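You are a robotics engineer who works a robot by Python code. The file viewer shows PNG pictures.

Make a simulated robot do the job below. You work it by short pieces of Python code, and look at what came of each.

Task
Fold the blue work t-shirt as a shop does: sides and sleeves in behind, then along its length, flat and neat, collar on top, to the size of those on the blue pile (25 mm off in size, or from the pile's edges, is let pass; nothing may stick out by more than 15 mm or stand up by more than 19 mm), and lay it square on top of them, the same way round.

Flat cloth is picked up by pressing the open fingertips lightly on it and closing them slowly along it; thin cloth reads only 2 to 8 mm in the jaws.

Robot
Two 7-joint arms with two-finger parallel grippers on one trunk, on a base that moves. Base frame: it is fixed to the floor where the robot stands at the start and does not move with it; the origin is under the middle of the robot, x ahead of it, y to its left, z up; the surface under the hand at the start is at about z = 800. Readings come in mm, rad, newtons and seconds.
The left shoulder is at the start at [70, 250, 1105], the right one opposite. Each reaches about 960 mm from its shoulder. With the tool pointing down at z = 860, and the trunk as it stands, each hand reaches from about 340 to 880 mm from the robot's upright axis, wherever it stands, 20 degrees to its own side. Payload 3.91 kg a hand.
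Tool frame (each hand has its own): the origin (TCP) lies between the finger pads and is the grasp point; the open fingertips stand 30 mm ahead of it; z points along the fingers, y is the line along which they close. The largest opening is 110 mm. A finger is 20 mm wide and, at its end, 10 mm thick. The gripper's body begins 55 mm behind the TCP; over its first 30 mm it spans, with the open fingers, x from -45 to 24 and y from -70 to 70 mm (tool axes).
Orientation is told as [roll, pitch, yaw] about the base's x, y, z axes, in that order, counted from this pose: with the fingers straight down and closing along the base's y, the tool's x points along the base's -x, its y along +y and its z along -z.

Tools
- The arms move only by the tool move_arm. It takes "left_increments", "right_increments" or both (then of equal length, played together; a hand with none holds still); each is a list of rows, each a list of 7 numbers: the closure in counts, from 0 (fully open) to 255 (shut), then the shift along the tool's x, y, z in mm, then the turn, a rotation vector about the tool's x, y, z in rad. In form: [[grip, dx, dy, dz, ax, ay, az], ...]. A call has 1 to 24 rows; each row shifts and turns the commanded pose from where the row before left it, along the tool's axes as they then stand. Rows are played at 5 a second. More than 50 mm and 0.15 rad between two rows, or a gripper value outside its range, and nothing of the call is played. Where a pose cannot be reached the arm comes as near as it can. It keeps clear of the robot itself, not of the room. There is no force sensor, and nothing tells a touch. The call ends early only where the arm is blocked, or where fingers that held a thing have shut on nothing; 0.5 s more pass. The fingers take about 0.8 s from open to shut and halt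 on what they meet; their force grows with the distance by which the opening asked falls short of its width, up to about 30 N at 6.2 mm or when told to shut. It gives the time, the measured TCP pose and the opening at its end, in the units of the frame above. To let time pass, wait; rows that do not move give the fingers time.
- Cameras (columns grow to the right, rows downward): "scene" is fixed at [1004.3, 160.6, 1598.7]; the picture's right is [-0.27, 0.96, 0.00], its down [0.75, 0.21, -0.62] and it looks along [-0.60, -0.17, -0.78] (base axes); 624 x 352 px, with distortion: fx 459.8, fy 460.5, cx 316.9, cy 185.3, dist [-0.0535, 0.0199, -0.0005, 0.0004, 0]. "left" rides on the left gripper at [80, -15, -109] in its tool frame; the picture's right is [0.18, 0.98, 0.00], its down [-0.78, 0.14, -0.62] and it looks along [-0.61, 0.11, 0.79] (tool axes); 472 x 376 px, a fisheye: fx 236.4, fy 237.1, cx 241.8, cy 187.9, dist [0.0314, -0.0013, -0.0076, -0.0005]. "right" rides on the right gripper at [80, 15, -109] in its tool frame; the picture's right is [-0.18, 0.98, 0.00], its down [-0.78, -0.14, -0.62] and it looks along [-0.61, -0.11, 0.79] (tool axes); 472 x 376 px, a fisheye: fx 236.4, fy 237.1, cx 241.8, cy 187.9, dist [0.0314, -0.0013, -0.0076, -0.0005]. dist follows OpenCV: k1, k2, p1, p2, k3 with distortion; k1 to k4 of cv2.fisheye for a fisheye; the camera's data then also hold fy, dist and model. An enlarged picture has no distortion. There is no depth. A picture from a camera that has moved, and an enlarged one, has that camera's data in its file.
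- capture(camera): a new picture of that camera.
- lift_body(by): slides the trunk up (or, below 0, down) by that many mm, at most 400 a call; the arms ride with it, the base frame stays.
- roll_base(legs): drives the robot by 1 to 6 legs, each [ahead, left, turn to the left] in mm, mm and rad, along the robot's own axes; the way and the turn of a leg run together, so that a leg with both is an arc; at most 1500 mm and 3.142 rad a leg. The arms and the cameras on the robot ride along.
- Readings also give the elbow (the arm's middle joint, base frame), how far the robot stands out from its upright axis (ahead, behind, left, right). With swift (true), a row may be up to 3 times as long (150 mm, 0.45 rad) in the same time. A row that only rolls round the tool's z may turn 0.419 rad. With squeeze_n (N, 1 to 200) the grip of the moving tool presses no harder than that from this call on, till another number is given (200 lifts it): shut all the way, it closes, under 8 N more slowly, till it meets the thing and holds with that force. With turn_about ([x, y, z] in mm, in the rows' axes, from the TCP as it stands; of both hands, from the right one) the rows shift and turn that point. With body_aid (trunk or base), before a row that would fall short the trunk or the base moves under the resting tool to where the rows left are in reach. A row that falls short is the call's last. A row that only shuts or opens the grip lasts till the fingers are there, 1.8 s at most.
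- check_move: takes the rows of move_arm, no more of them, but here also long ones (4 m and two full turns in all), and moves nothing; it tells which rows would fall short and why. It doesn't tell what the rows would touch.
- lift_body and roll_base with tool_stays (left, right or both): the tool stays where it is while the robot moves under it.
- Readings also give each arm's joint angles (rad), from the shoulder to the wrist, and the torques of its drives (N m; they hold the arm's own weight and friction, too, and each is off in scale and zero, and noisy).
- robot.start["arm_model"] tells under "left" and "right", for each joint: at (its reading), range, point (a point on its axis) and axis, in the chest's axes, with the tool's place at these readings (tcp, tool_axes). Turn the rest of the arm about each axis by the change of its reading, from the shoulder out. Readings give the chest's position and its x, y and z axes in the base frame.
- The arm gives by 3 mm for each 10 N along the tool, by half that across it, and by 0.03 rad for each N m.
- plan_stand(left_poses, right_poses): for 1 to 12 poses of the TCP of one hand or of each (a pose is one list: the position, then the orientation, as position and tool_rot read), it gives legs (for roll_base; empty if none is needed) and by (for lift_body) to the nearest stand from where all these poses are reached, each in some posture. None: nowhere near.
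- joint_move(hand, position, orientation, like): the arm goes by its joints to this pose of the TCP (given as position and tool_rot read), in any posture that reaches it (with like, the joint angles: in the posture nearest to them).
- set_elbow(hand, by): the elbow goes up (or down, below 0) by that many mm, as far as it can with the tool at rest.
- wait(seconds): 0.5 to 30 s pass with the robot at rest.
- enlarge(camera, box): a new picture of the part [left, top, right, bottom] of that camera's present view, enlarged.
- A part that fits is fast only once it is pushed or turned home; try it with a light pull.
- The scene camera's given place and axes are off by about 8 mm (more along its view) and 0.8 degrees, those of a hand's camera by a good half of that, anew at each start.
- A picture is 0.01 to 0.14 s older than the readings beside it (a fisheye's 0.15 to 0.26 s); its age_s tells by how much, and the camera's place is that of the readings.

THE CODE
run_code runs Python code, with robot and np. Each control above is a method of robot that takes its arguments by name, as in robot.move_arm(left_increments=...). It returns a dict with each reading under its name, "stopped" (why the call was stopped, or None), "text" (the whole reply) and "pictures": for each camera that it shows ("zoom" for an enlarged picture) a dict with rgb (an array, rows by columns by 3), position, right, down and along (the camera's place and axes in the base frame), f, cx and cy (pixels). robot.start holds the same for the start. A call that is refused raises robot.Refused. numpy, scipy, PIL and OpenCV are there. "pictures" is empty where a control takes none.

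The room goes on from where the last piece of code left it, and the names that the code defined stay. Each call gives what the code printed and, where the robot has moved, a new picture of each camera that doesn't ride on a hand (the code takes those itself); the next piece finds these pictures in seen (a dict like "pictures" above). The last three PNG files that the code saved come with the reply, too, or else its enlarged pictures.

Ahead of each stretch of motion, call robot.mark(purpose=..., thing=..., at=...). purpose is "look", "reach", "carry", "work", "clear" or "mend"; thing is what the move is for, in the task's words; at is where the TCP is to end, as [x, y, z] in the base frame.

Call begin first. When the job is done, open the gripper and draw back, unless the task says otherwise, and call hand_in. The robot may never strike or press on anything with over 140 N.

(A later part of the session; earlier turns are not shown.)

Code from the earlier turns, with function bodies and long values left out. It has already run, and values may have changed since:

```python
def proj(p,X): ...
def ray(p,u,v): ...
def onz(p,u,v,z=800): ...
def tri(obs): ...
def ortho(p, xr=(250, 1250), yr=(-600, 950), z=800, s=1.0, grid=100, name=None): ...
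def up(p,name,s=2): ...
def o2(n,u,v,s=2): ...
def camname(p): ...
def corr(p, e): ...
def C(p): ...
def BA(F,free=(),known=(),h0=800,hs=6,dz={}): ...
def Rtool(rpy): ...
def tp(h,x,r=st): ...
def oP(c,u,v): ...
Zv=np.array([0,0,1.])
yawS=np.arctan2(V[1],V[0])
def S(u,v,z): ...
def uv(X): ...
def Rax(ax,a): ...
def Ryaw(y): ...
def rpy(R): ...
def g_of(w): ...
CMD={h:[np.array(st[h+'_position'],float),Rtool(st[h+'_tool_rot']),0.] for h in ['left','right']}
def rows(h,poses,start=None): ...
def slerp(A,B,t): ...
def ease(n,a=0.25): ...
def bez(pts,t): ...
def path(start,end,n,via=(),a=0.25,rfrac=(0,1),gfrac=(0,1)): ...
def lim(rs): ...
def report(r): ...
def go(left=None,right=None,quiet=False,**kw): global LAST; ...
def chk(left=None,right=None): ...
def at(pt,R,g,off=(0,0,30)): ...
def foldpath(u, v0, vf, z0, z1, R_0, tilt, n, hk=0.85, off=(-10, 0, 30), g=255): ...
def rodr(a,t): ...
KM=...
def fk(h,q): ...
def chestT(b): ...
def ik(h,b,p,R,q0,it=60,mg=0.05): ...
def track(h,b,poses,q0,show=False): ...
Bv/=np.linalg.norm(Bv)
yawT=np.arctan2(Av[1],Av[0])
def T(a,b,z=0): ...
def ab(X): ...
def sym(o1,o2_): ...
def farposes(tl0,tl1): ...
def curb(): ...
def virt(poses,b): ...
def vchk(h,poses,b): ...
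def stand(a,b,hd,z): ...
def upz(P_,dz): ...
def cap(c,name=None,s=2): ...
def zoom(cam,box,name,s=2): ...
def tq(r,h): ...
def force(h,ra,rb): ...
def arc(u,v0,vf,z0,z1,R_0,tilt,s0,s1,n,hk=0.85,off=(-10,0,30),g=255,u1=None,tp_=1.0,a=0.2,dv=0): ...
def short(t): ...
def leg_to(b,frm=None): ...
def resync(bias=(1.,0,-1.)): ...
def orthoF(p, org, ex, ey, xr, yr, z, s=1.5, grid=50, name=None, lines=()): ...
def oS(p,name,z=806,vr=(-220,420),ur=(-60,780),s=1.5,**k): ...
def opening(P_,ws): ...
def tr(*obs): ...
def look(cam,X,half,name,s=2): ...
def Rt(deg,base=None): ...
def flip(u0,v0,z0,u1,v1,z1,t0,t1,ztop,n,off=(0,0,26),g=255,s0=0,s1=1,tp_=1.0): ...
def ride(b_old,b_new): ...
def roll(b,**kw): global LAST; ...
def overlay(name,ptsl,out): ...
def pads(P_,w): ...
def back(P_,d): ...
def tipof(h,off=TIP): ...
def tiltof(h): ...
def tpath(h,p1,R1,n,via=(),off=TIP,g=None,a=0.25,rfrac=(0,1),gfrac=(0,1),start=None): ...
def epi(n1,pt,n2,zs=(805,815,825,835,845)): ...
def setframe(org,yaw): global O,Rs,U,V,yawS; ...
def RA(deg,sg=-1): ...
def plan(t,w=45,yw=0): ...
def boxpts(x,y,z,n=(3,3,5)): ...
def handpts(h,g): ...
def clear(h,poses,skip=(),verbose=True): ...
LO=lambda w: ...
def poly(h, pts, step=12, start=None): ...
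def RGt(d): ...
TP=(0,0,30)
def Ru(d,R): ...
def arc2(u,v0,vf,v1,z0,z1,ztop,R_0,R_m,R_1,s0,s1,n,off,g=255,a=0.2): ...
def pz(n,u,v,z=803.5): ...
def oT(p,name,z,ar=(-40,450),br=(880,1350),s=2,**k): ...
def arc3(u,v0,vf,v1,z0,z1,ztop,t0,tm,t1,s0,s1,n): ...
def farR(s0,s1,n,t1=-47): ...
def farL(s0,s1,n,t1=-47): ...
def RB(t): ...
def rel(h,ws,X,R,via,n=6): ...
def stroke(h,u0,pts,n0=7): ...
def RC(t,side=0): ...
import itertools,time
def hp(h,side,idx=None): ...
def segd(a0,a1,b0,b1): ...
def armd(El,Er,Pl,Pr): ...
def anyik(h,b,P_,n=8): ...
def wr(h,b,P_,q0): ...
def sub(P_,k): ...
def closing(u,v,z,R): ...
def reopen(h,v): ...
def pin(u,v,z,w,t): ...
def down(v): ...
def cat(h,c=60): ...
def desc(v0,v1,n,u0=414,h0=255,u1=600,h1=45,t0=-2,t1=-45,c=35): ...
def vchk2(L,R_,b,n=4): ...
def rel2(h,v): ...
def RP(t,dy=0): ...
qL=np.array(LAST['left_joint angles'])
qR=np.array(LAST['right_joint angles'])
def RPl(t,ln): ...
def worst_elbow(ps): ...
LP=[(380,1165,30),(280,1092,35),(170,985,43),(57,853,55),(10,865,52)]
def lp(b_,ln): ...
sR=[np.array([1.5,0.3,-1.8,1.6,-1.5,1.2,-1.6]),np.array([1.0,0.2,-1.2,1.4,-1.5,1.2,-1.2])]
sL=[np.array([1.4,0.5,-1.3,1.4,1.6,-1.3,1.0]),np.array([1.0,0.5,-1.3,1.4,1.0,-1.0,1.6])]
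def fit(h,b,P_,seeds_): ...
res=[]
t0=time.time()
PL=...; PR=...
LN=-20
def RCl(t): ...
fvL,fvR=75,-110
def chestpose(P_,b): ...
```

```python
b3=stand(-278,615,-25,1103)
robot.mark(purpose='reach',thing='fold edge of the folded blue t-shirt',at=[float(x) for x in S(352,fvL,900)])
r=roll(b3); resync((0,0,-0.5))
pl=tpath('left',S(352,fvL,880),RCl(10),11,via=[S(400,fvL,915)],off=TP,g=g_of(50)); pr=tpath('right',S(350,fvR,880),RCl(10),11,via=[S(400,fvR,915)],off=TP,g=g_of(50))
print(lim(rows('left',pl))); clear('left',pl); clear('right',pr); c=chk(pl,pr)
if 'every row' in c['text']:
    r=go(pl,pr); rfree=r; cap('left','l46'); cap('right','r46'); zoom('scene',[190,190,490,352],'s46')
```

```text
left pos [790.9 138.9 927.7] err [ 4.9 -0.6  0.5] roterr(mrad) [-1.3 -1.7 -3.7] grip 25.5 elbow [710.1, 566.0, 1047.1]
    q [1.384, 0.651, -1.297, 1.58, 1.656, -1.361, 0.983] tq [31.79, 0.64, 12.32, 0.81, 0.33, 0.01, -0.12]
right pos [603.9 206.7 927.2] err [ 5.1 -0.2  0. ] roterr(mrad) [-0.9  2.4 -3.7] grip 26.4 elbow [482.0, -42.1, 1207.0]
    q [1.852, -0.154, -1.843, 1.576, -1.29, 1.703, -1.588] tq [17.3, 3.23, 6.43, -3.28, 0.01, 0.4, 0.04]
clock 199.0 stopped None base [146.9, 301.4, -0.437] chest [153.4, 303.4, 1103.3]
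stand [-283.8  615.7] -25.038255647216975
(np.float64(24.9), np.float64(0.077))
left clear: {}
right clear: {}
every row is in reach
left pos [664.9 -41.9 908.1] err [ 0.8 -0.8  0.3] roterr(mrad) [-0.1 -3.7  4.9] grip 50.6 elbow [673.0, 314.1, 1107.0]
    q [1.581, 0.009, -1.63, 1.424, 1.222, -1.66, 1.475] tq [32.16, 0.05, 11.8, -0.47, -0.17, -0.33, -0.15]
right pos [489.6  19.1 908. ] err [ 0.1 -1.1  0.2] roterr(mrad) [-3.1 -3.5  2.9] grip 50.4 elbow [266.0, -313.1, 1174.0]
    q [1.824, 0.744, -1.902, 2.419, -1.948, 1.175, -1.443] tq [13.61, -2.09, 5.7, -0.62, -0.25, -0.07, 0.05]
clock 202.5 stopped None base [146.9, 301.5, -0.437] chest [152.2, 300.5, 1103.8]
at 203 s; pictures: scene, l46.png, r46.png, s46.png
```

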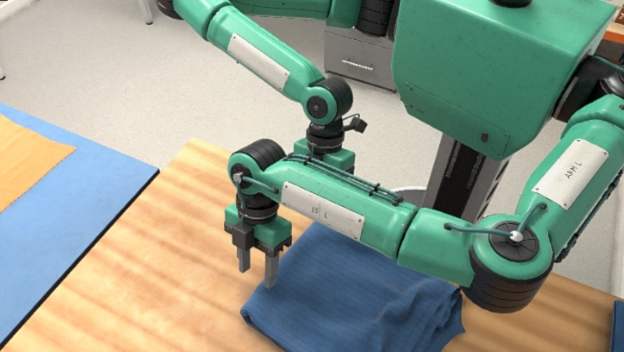

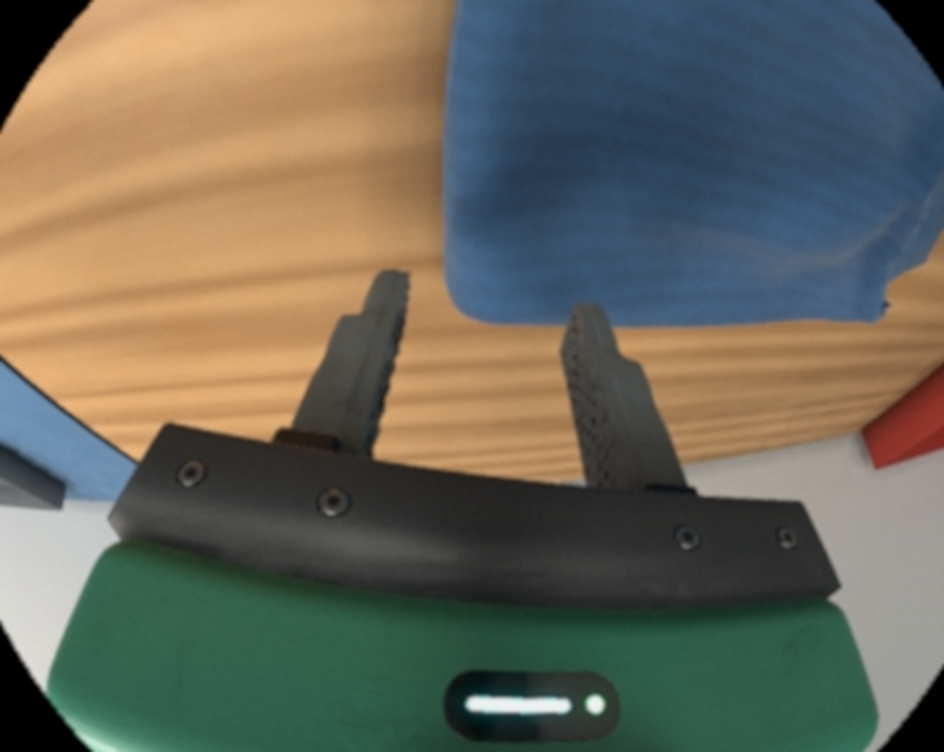

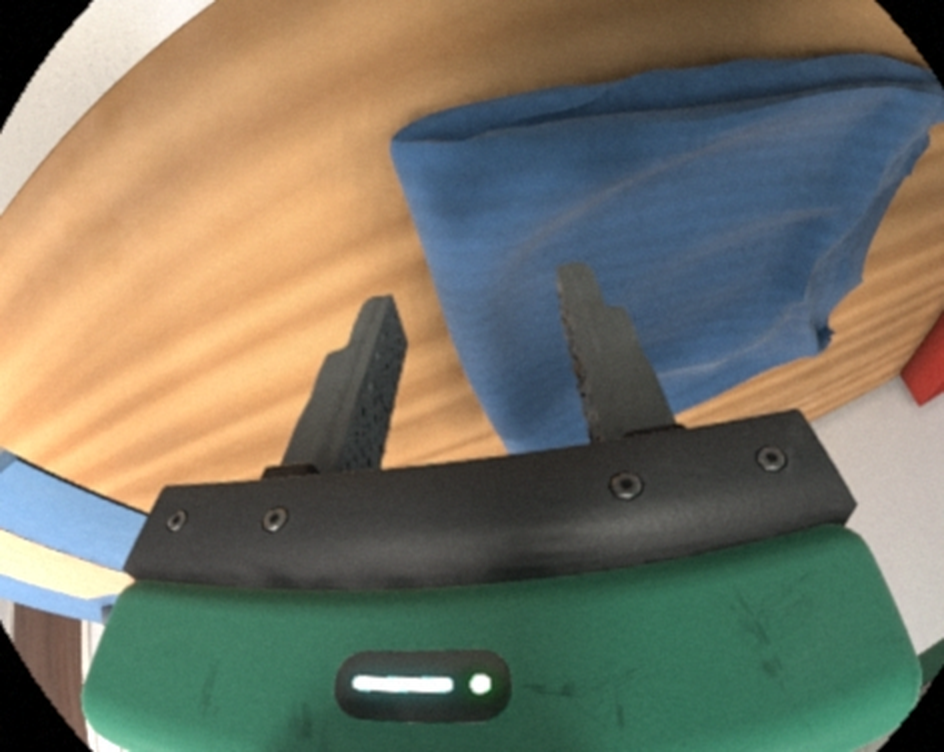

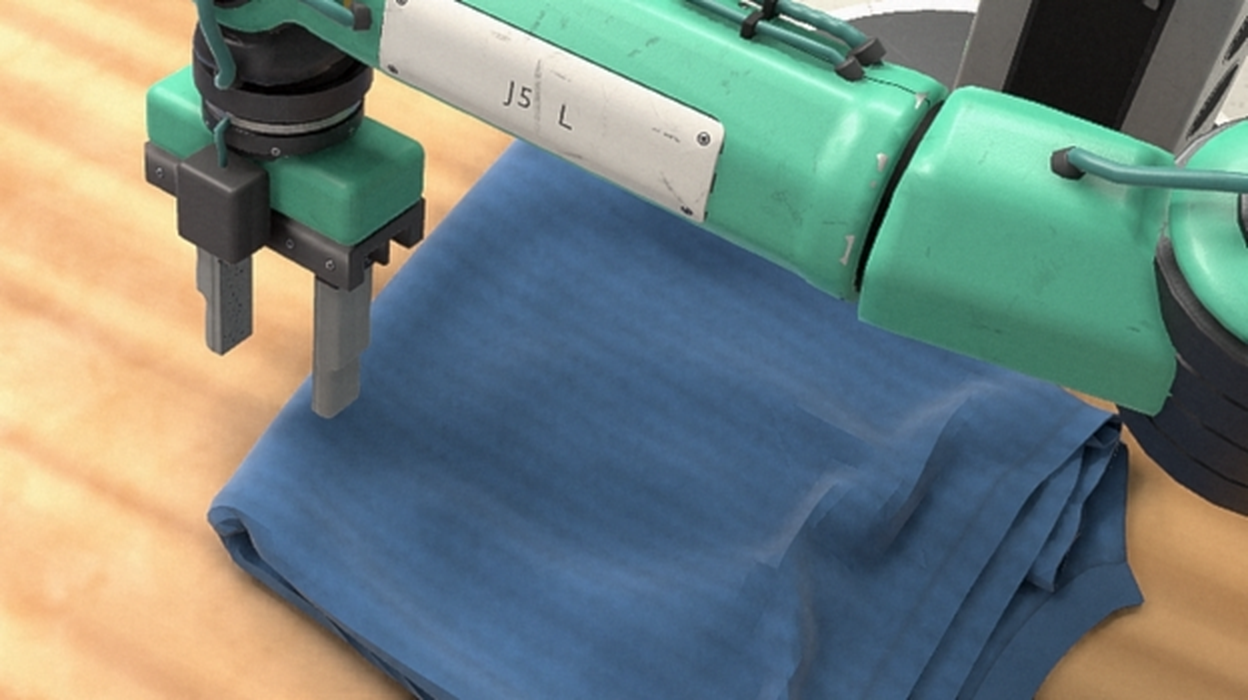

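```python
look('left',S(350,75,815),70,'zl11'); look('right',S(350,-110,815),70,'zr11')
for nm,pts in [('l46',[(456,0),(446,80),(444,160),(444,240),(450,290),(475,320),(560,324)]),('r46',[(391,145),(403,185),(420,240),(440,300),(465,370),(508,452)])]:
    for p in pts: print(nm,p,pz(nm,*p,z=812),pz(nm,*p,z=822))
print(tr(o2('r46',391,143),o2('s45',551,108)))
```

```text
l46 (456, 0) [333.8   2.6 812. ] [332.9   0.  822. ]
l46 (446, 80) [334.7  32.1 812. ] [333.8  27.7 822. ]
l46 (444, 160) [338.4  66.3 812. ] [337.2  59.8 822. ]
l46 (444, 240) [343.5 109.5 812. ] [342.  100.3 822. ]
l46 (450, 290) [350.5 143.9 812. ] [348.6 132.6 822. ]
l46 (475, 320) [367.6 168.4 812. ] [364.6 155.6 822. ]
l46 (560, 324) [418.5 169.2 812. ] [412.4 156.3 822. ]
r46 (391, 145) [ 334.7 -136.4  812. ] [ 335.4 -141.5  822. ]
r46 (403, 185) [ 334.  -117.3  812. ] [ 334.8 -123.5  822. ]
r46 (420, 240) [333.1 -87.  812. ] [333.9 -95.1 822. ]
r46 (440, 300) [332.5 -45.8 812. ] [333.3 -56.3 822. ]
r46 (465, 370) [332.3  20.8 812. ] [333.1   6.3 822. ]
r46 (508, 452) [342.9 160.2 812. ] [343.1 137.3 822. ]
(array([ 337.2, -141.3,  818.6]), array([1.9, 1.9]))
at 203 s; pictures: zl11.png, zr11.png
```

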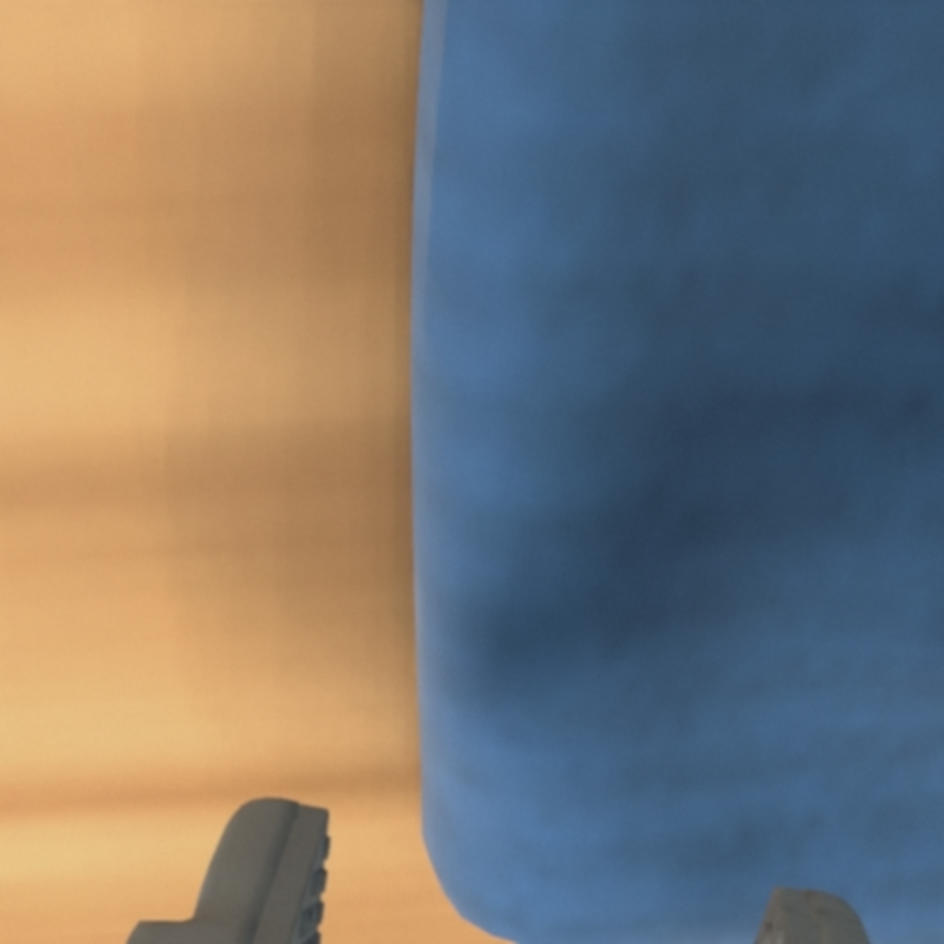

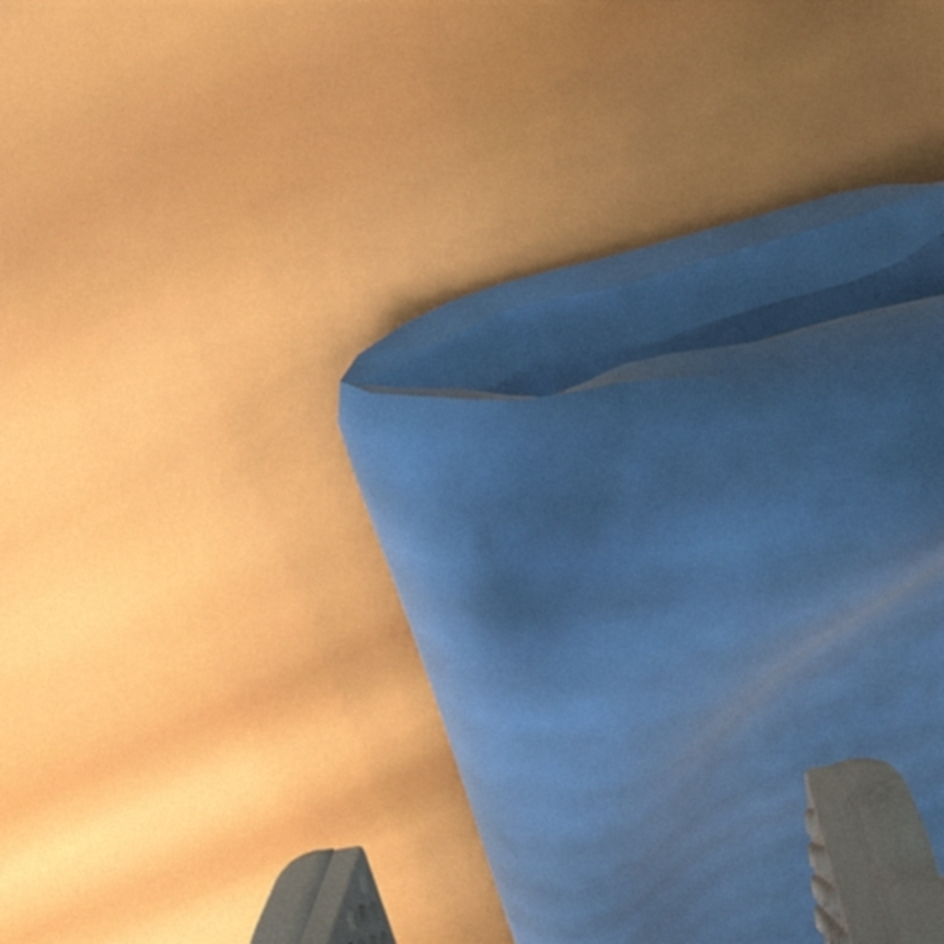

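```python
print(RCl(0)@np.array([10,0,0.]))
def pin2(u,v,z,w,t): return at(S(u,v-9.4,z),RCl(t),g_of(w) if w>0 else 255,(10,max(w,10)/2,30))
fuL,fuR=379,374
def down2(h,u,v): 
    e=pin2(u,v,807.5,50,7.7); return path(CMD[h],e,8,via=[e[0]+35*Zv],a=.45)
dl,dr=down2('left',fuL,fvL),down2('right',fuR,fvR)
clear('left',dl); clear('right',dr); c=chk(dl,dr)
if 'every row' in c['text']:
    robot.mark(purpose='reach',thing='fold edge of the folded blue t-shirt',at=[float(x) for x in dl[-1][0]])
    r=go(dl,dr); print(force('left',rfree,r),force('right',rfree,r))
    look('left',S(355,fvL,815),75,'zl12'); look('right',S(350,fvR,815),75,'zr12'); zoom('scene',[210,250,330,352],'s47')
```

```text
[-8.8  3.2 -3.4]
left clear: {'finger/table': (-1.5, 7)}
right clear: {'finger/table': (-1.5, 7)}
every row is in reach
left pos [665.6 -39.1 837.6] err [ 0.5 -0.8  2.1] roterr(mrad) [ 2.4 -6.7  4.7] grip 50.6 elbow [674.8, 320.1, 1068.0]
    q [1.489, 0.023, -1.696, 1.424, 1.143, -1.55, 1.513] tq [29.48, -0.64, 9.29, -0.32, 0.16, -0.29, -0.12]
right pos [489.4  19.5 837.4] err [-0.1 -0.6  1.9] roterr(mrad) [ 1.7 -1.   2.7] grip 50.4 elbow [289.9, -306.9, 1133.2]
    q [1.689, 0.693, -2.002, 2.377, -2.157, 1.166, -1.379] tq [13.09, -1.0, 4.31, 2.38, 0.06, -0.02, 0.06]
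clock 204.6 stopped None base [146.9, 301.5, -0.437] chest [151.5, 300.9, 1103.3]
[0.4 0.6 5.5] [ 6.8  5.3 -3.4]
at 205 s; pictures: scene, zl12.png, zr12.png, s47.png
```

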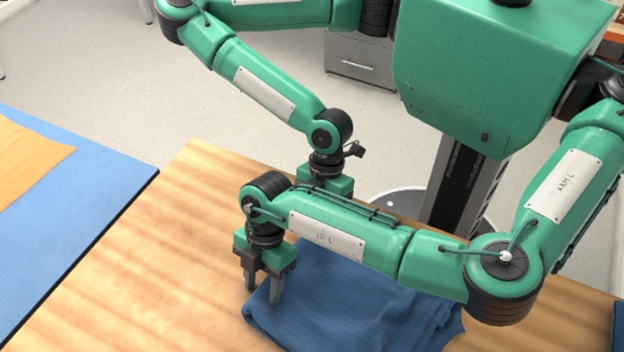

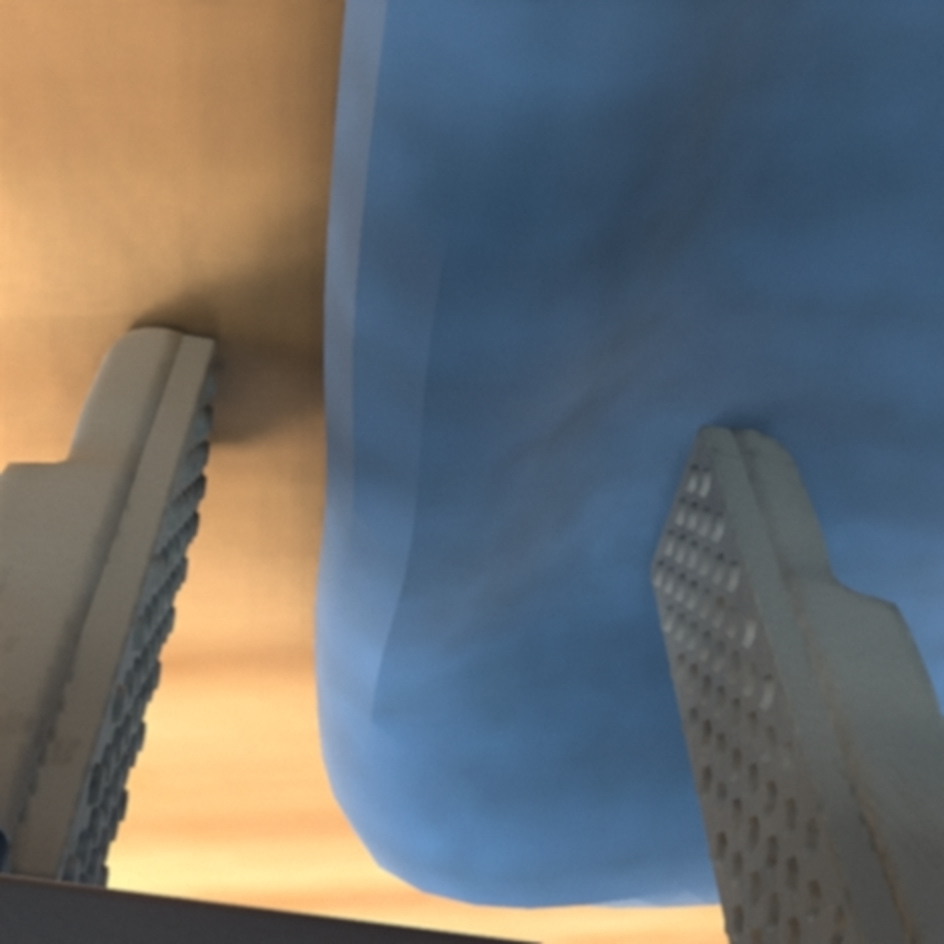

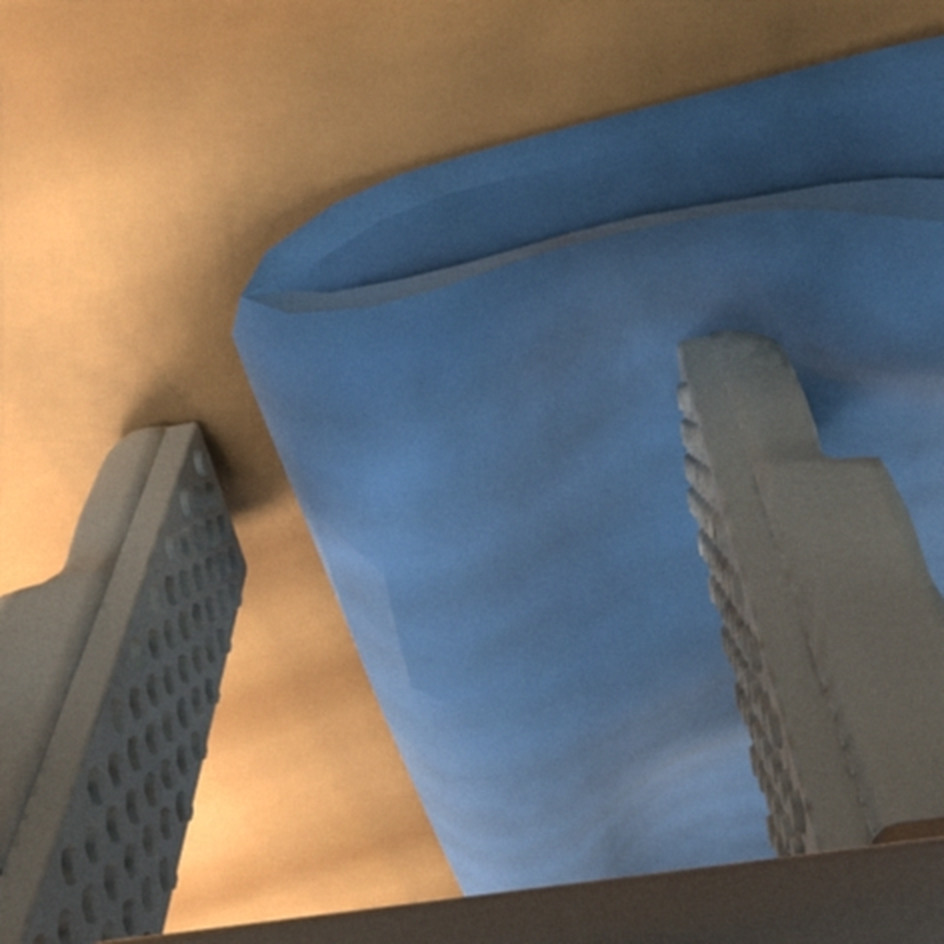

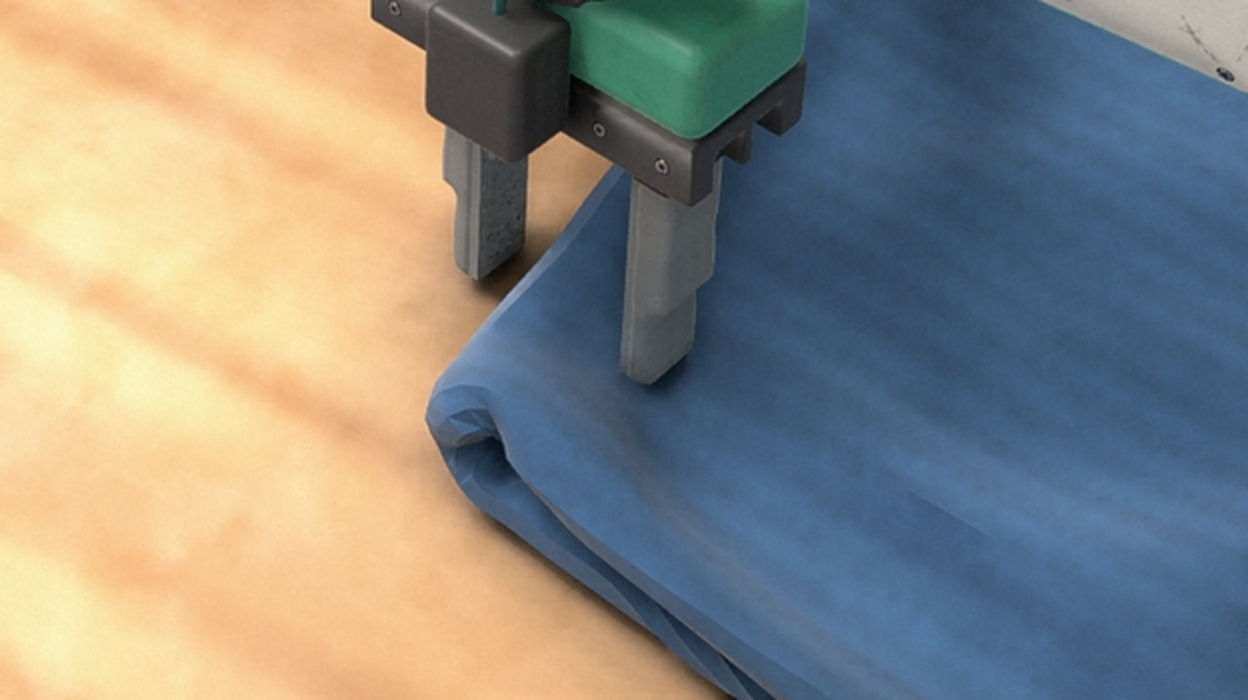

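```python
seq=[(45,7),(40,8),(35,9.5),(30,11),(25,13),(20,15.5),(15,18),(10,20),(0,20),(0,20)]
cl=[pin2(fuL,fvL,806.5,w,t) for w,t in seq]; cr=[pin2(fuR,fvR,806.5,w,t) for w,t in seq]
clear('left',cl); clear('right',cr); c=chk(cl,cr)
if 'every row' in c['text']:
    robot.mark(purpose='work',thing='pinch the fold edge of the folded blue t-shirt',at=[float(x) for x in cl[-1][0]])
    r=go(cl,cr)
    look('left',S(370,fvL,820),75,'zl13'); look('right',S(365,fvR,820),75,'zr13'); zoom('scene',[210,250,330,352],'s48')
```

```text
left clear: {'finger/table': (-2.5, 5)}
right clear: {'finger/table': (-2.5, 5)}
every row is in reach
left pos [668.6 -26.8 838.7] err [-1.1 -1.1  4.2] roterr(mrad) [ 5.  -5.7 -0.5] grip 13.2 elbow [662.0, 296.0, 1076.9]
    q [1.515, -0.045, -1.751, 1.351, 1.169, -1.702, 1.445] tq [31.64, 0.41, 9.98, -0.68, -0.01, -0.48, -0.11]
right pos [494.5  30.9 838.4] err [ 0.4 -1.9  3.9] roterr(mrad) [-0.9 -2.7  2.3] grip 9.9 elbow [255.8, -322.9, 1109.0]
    q [1.616, 0.791, -1.958, 2.386, -2.224, 0.983, -1.379] tq [12.9, -0.83, 4.84, 2.87, -0.01, -0.19, 0.07]
clock 207.4 stopped stopped in row 8 (left hand): the held thing left the tool; the commanded pose is now the measured one base [146.9, 301.5, -0.437] chest [151.6, 300.3, 1102.8]
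clock: 207.4
left_position: [668.6, -26.8, 838.7]
left_tool_rot: [0.377, -0.33, -0.475]
left_grip_width: 13.2
left_joint angles: [1.515, -0.045, -1.751, 1.351, 1.169, -1.702, 1.445]
left_joint torques: [31.64, 0.41, 9.98, -0.68, -0.01, -0.48, -0.11]
left_elbow: [662.0, 296.0, 1076.9]
right_position: [494.5, 30.9, 838.4]
right_tool_rot: [0.37, -0.33, -0.47]
right_grip_width: 9.9
right_joint angles: [1.616, 0.791, -1.958, 2.386, -2.224, 0.983, -1.379]
right_joint torques: [12.9, -0.83, 4.84, 2.87, -0.01, -0.19, 0.07]
right_elbow: [255.8, -322.9, 1109.0]
left joints allow a turn about the tool's z of: [4.363, -1.745]
right joints allow a turn about the tool's z of: [5.411, -2.269]
trunk travel left (down, up): [-538.0, 402.0]
robot x, y, heading: [146.9, 301.5, -0.437]
stands out: [630.0, 290.0, 310.0, 600.0]
chest position: [151.6, 300.3, 1102.8]
chest axes: [[0.9044, -0.4266, -0.0037], [0.4267, 0.9044, 0.0015], [0.0027, -0.0029, 1.0]]
stopped in row 8 (left hand): the held thing left the tool; the commanded pose is now the measured one
at 208 s; pictures: scene, zl13.png, zr13.png, s48.png
```

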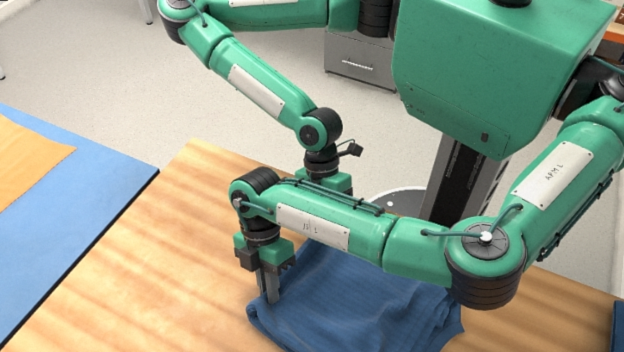

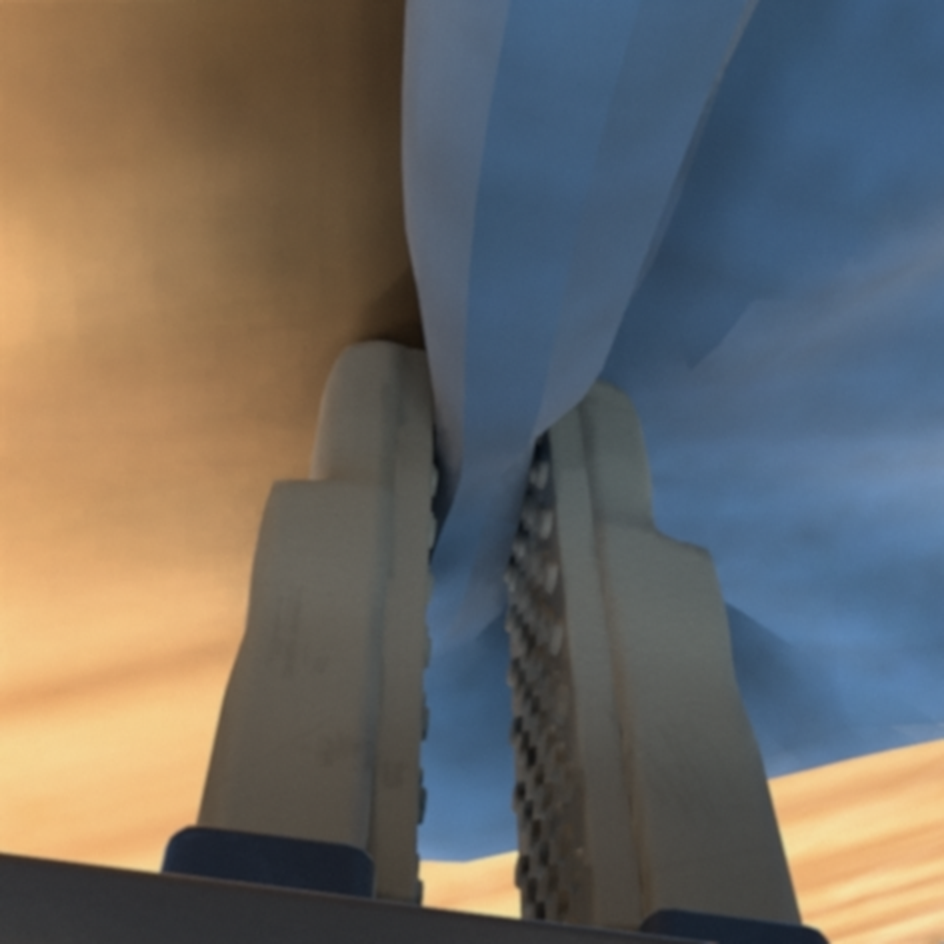

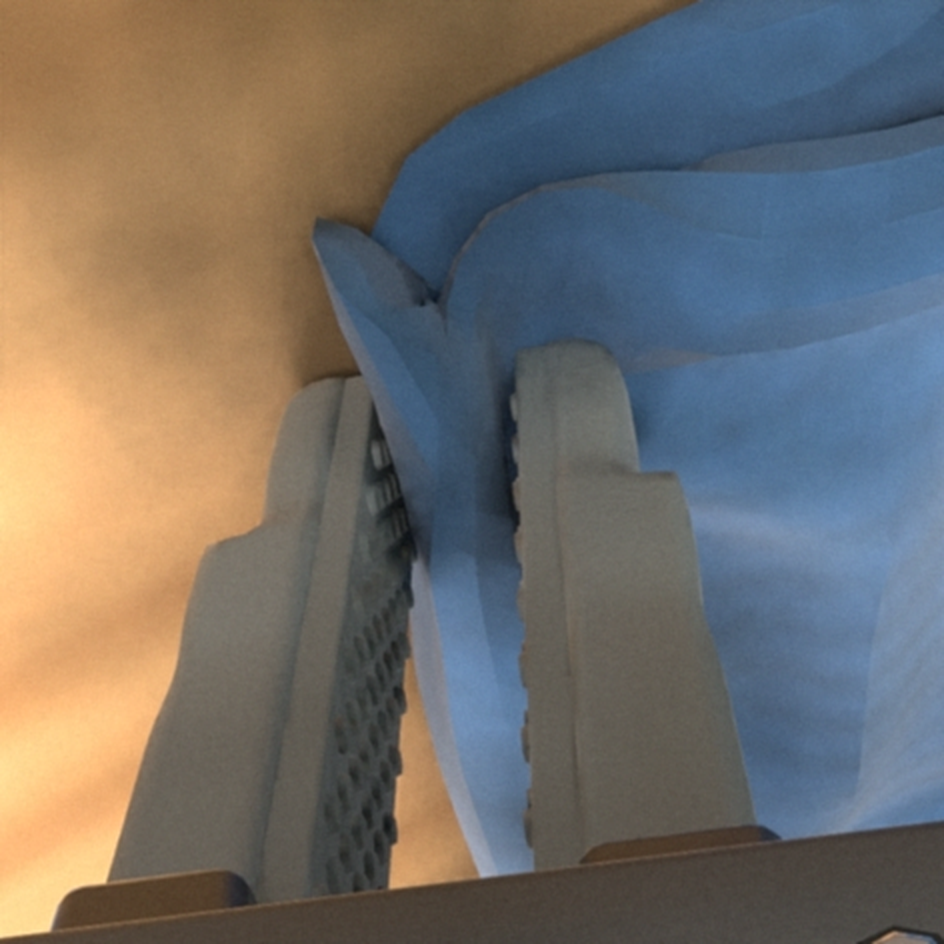

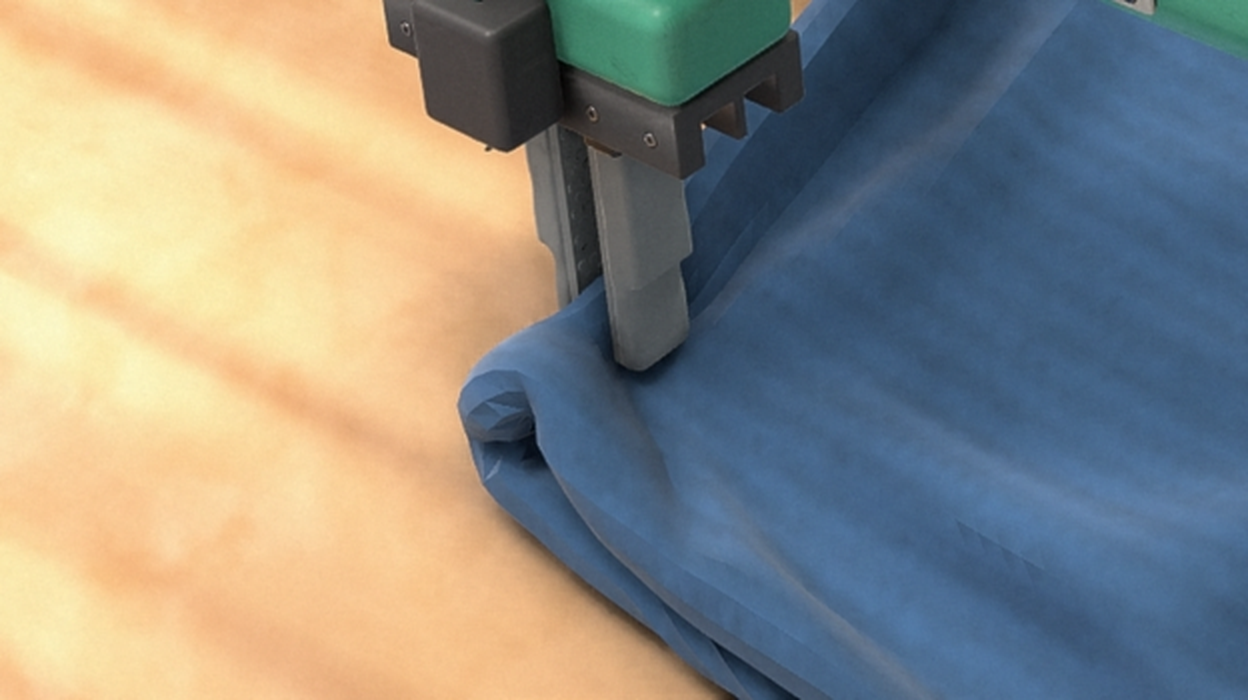

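```python
resync((0,0,0))
cl=[(CMD['left'][0],CMD['left'][1],255)]*2; cr=[(CMD['right'][0],CMD['right'][1],255)]*2
r=go(cl,cr)
print(uv(tipof('left',TP)),uv(tipof('right',TP)))
look('left',S(370,fvL,820),75,'zl14'); look('right',S(365,fvR,820),75,'zr14'); zoom('scene',[210,250,330,352],'s49')
```

```text
left pos [668.3 -25.9 840.2] err [-0.3  0.9  1.5] roterr(mrad) [-0.8  0.4  1.7] grip 7.5 elbow [662.1, 296.0, 1077.9]
    q [1.515, -0.045, -1.749, 1.353, 1.171, -1.705, 1.445] tq [29.2, -0.51, 9.38, -0.58, 0.01, -0.11, -0.15]
right pos [494.5  31.4 839. ] err [0.  0.5 0.6] roterr(mrad) [-1.9 -8.  -0.3] grip 7.7 elbow [255.8, -322.9, 1109.0]
    q [1.614, 0.791, -1.957, 2.388, -2.238, 0.986, -1.374] tq [12.38, 0.04, 3.9, 2.14, 0.01, 0.17, 0.06]
clock 208.7 stopped None base [146.9, 301.5, -0.437] chest [151.6, 301.1, 1103.1]
[371.9  74.5 812.3] [ 366.5 -108.9  811.9]
at 209 s; pictures: scene, zl14.png, zr14.png, s49.png
```

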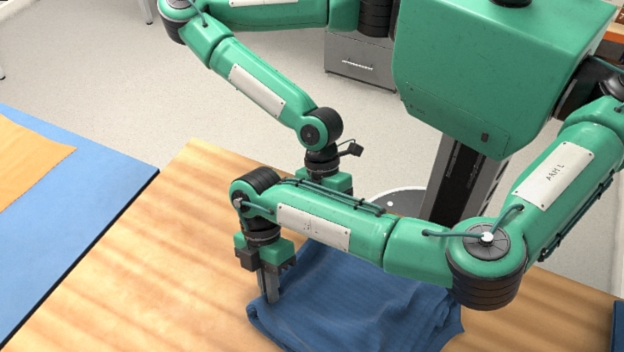

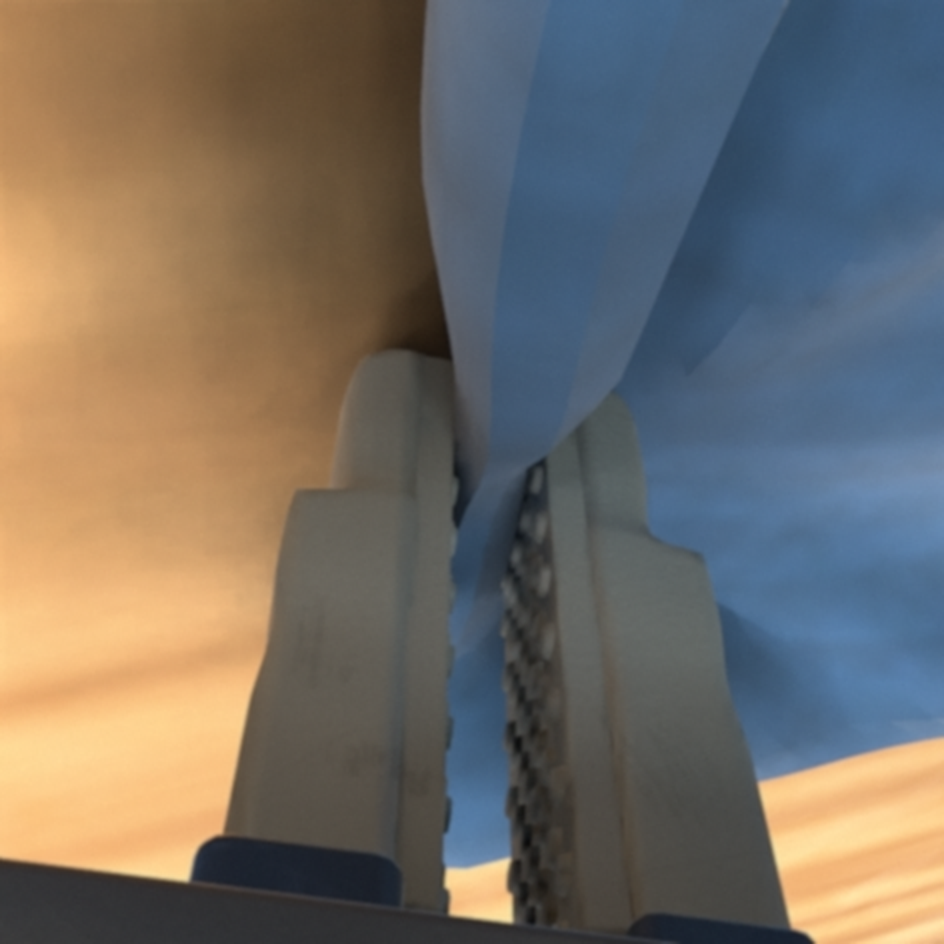

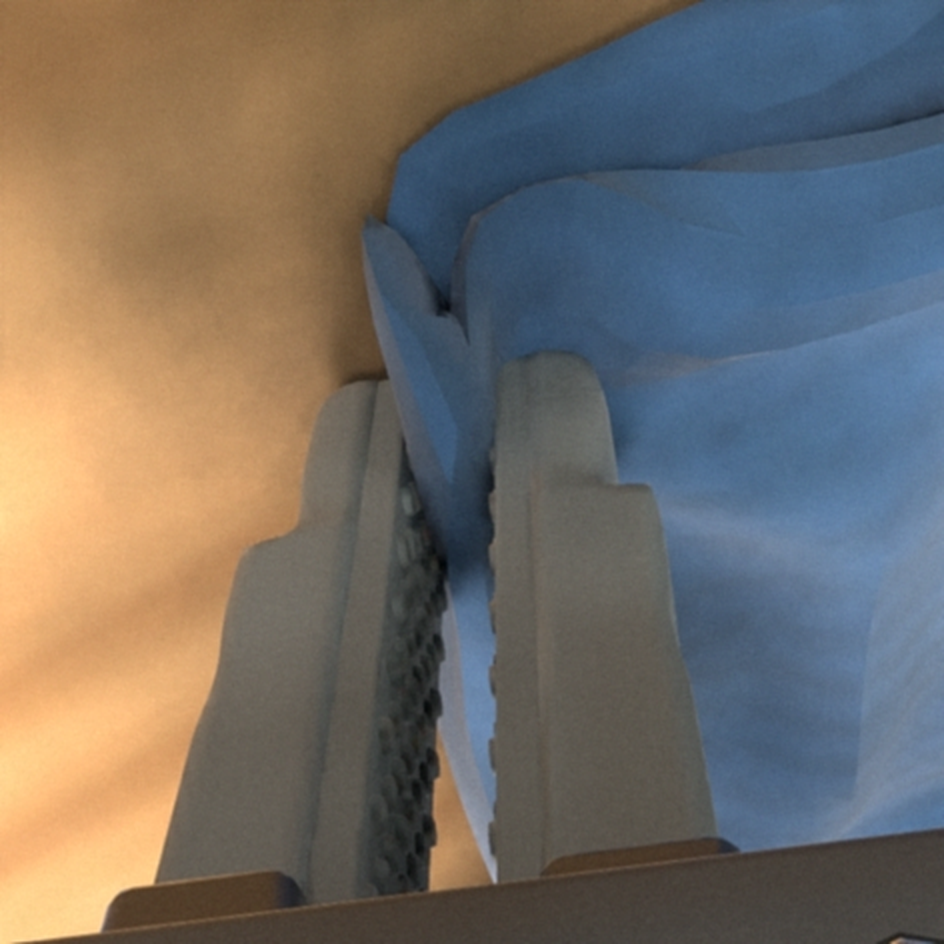

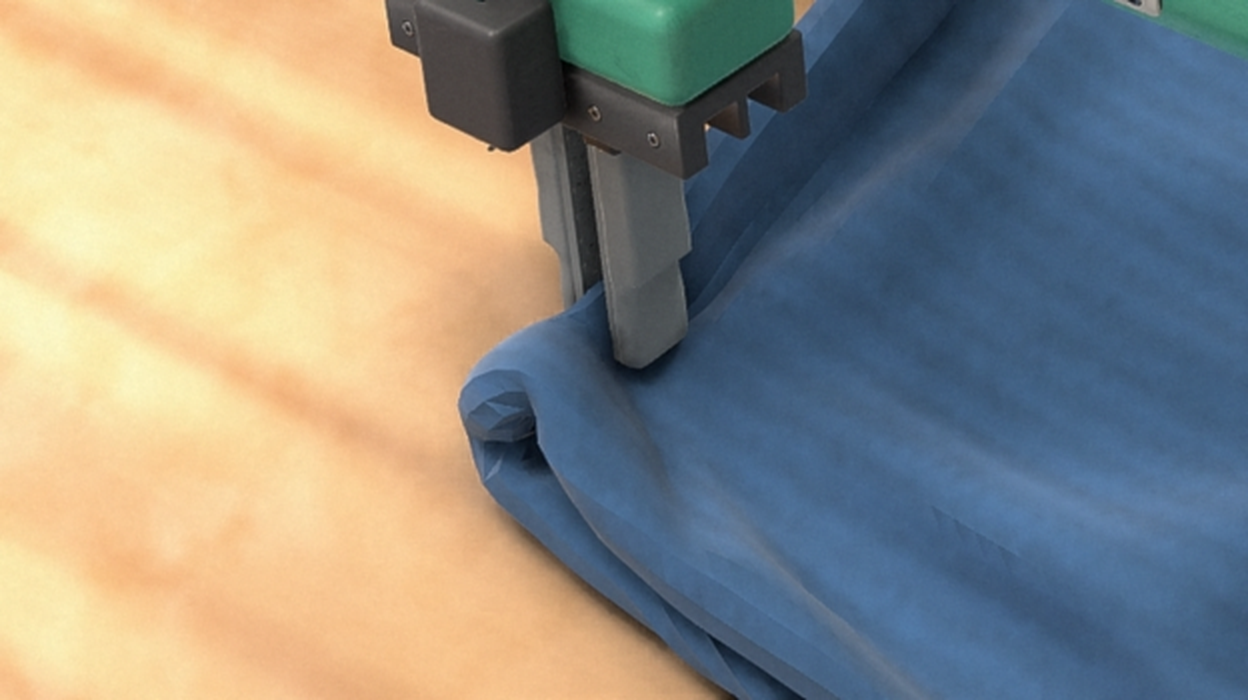

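```python
tl,trr=tipof('left',TP),tipof('right',TP); dv=tl-trr; SP=np.linalg.norm(dv[:2]); psi0=np.arctan2(dv[1],dv[0])
OL=82.0; OR_=SP-OL; c0=(tl-OL*dv/SP); print(SP,np.degrees(psi0),np.degrees(yawS),uv(c0))
def hold(c,psi,t):
    d=np.array([np.cos(psi),np.sin(psi),0]); R=Rax(Zv,psi-psi0)@RCl(t)
    return at(c+OL*d,R,255,TP),at(c-OR_*d,R,255,TP)
def hpath(s0,s1,n,via=(),a=.3,pf=(0,1),tf=(0,1)):
    cs=path((s0[0],np.eye(3),0),(s1[0],np.eye(3),0),n,via=via,a=a); es=ease(n,a); L=[];R_=[]
    for (c,_,_),e in zip(cs,es):
        f=lambda fr: np.clip((e-fr[0])/(fr[1]-fr[0]),0,1)
        l,r=hold(c,s0[1]+(s1[1]-s0[1])*f(pf),s0[2]+(s1[2]-s0[2])*f(tf)); L.append(l); R_.append(r)
    return L,R_
H0=(c0,psi0,20.); H1=(S(500,-10,995),psi0,-8.)
L1,R1=hpath(H0,H1,15,via=[S(378,-8,890)])
print(lim(rows('left',L1))); chk(L1,R1)
PSI=yawT+np.pi/2
b4=stand(-272,622,39,1353); bnow=curb(); b3u=(bnow[0],bnow[1],bnow[2],1353)
def vs(Hs,b):
    L=[hold(*H)[0] for H in Hs]; R_=[hold(*H)[1] for H in Hs]; return virt(L,b),virt(R_,b)
def unmove(H,b):  # the hold H as seen from stand b, carried to the present stand
    c=curb(); M=Rax(Zv,c[2]-b[2]); return (M@(H[0]-np.array([b[0],b[1],b[3]]))+np.array([c[0],c[1],c[3]]),H[1]+c[2]-b[2],H[2])
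HS=[(T(a_,1118,z),PSI,-t) for a_,z,t in [(310,1265,25),(380,1165,30),(370,1130,30),(280,1092,35),(200,1015,41),(125,938,48),(55,853,55),(10,865,52),(0,930,40)]]
Hc=unmove(HS[0],b4); print(uv(Hc[0]),np.degrees(Hc[1]-psi0))
L2,R2=hpath(H1,Hc,5,a=1e-3); L3,R3=vs(HS[1:],b4)
print(robot.check_move(left_increments=rows('left',sub(L1,3)+L2+L3),right_increments=rows('right',sub(R1,3)+R2+R3))['text'])
```

```text
183.46481107807264 -18.29119809253867 -19.9542288594972 [369.5  -7.5 812.1]
(np.float64(20.4), np.float64(0.042))
every row is in reach
[ 312.9  205.  1015.1] 34.30786313519024
every row is in reach
at 209 s; pictures: scene
```

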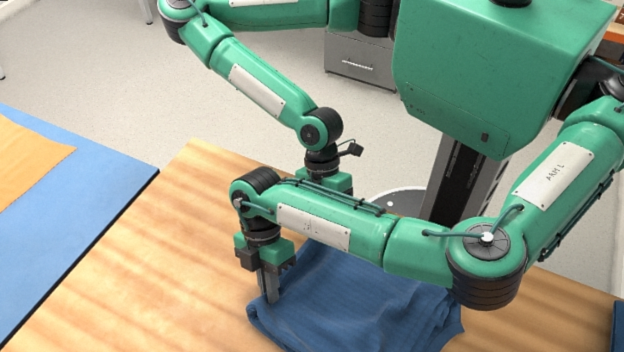

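```python
robot.mark(purpose='carry',thing='folded blue t-shirt to the blue pile',at=[float(x) for x in T(55,1118,853)])
r=go(L1,R1)
cap('left','l50'); cap('right','r50'); cap('scene','s50')
```

```text
left pos [ 716.   110.3 1021.4] err [ 0.5  0.7 -1.5] roterr(mrad) [-3.9  1.8 -0.9] grip 7.0 elbow [718.0, 517.0, 1130.8]
    q [1.641, 0.532, -1.395, 1.862, 1.36, -1.564, 1.433] tq [30.3, -0.22, 12.31, -1.29, -0.22, -0.06, -0.13]
right pos [ 540.4  167.5 1021.7] err [-1.   0.3 -1.2] roterr(mrad) [ 1.5 -6.2  1.8] grip 7.0 elbow [410.1, -138.9, 1284.1]
    q [2.047, 0.147, -1.677, 2.084, -1.489, 1.529, -1.353] tq [15.29, 2.46, 6.07, -4.85, -0.27, 0.17, 0.0]
clock 212.8 stopped None base [146.9, 301.5, -0.437] chest [152.9, 302.0, 1102.2]
at 215 s; pictures: scene, l50.png, r50.png, s50.png
```

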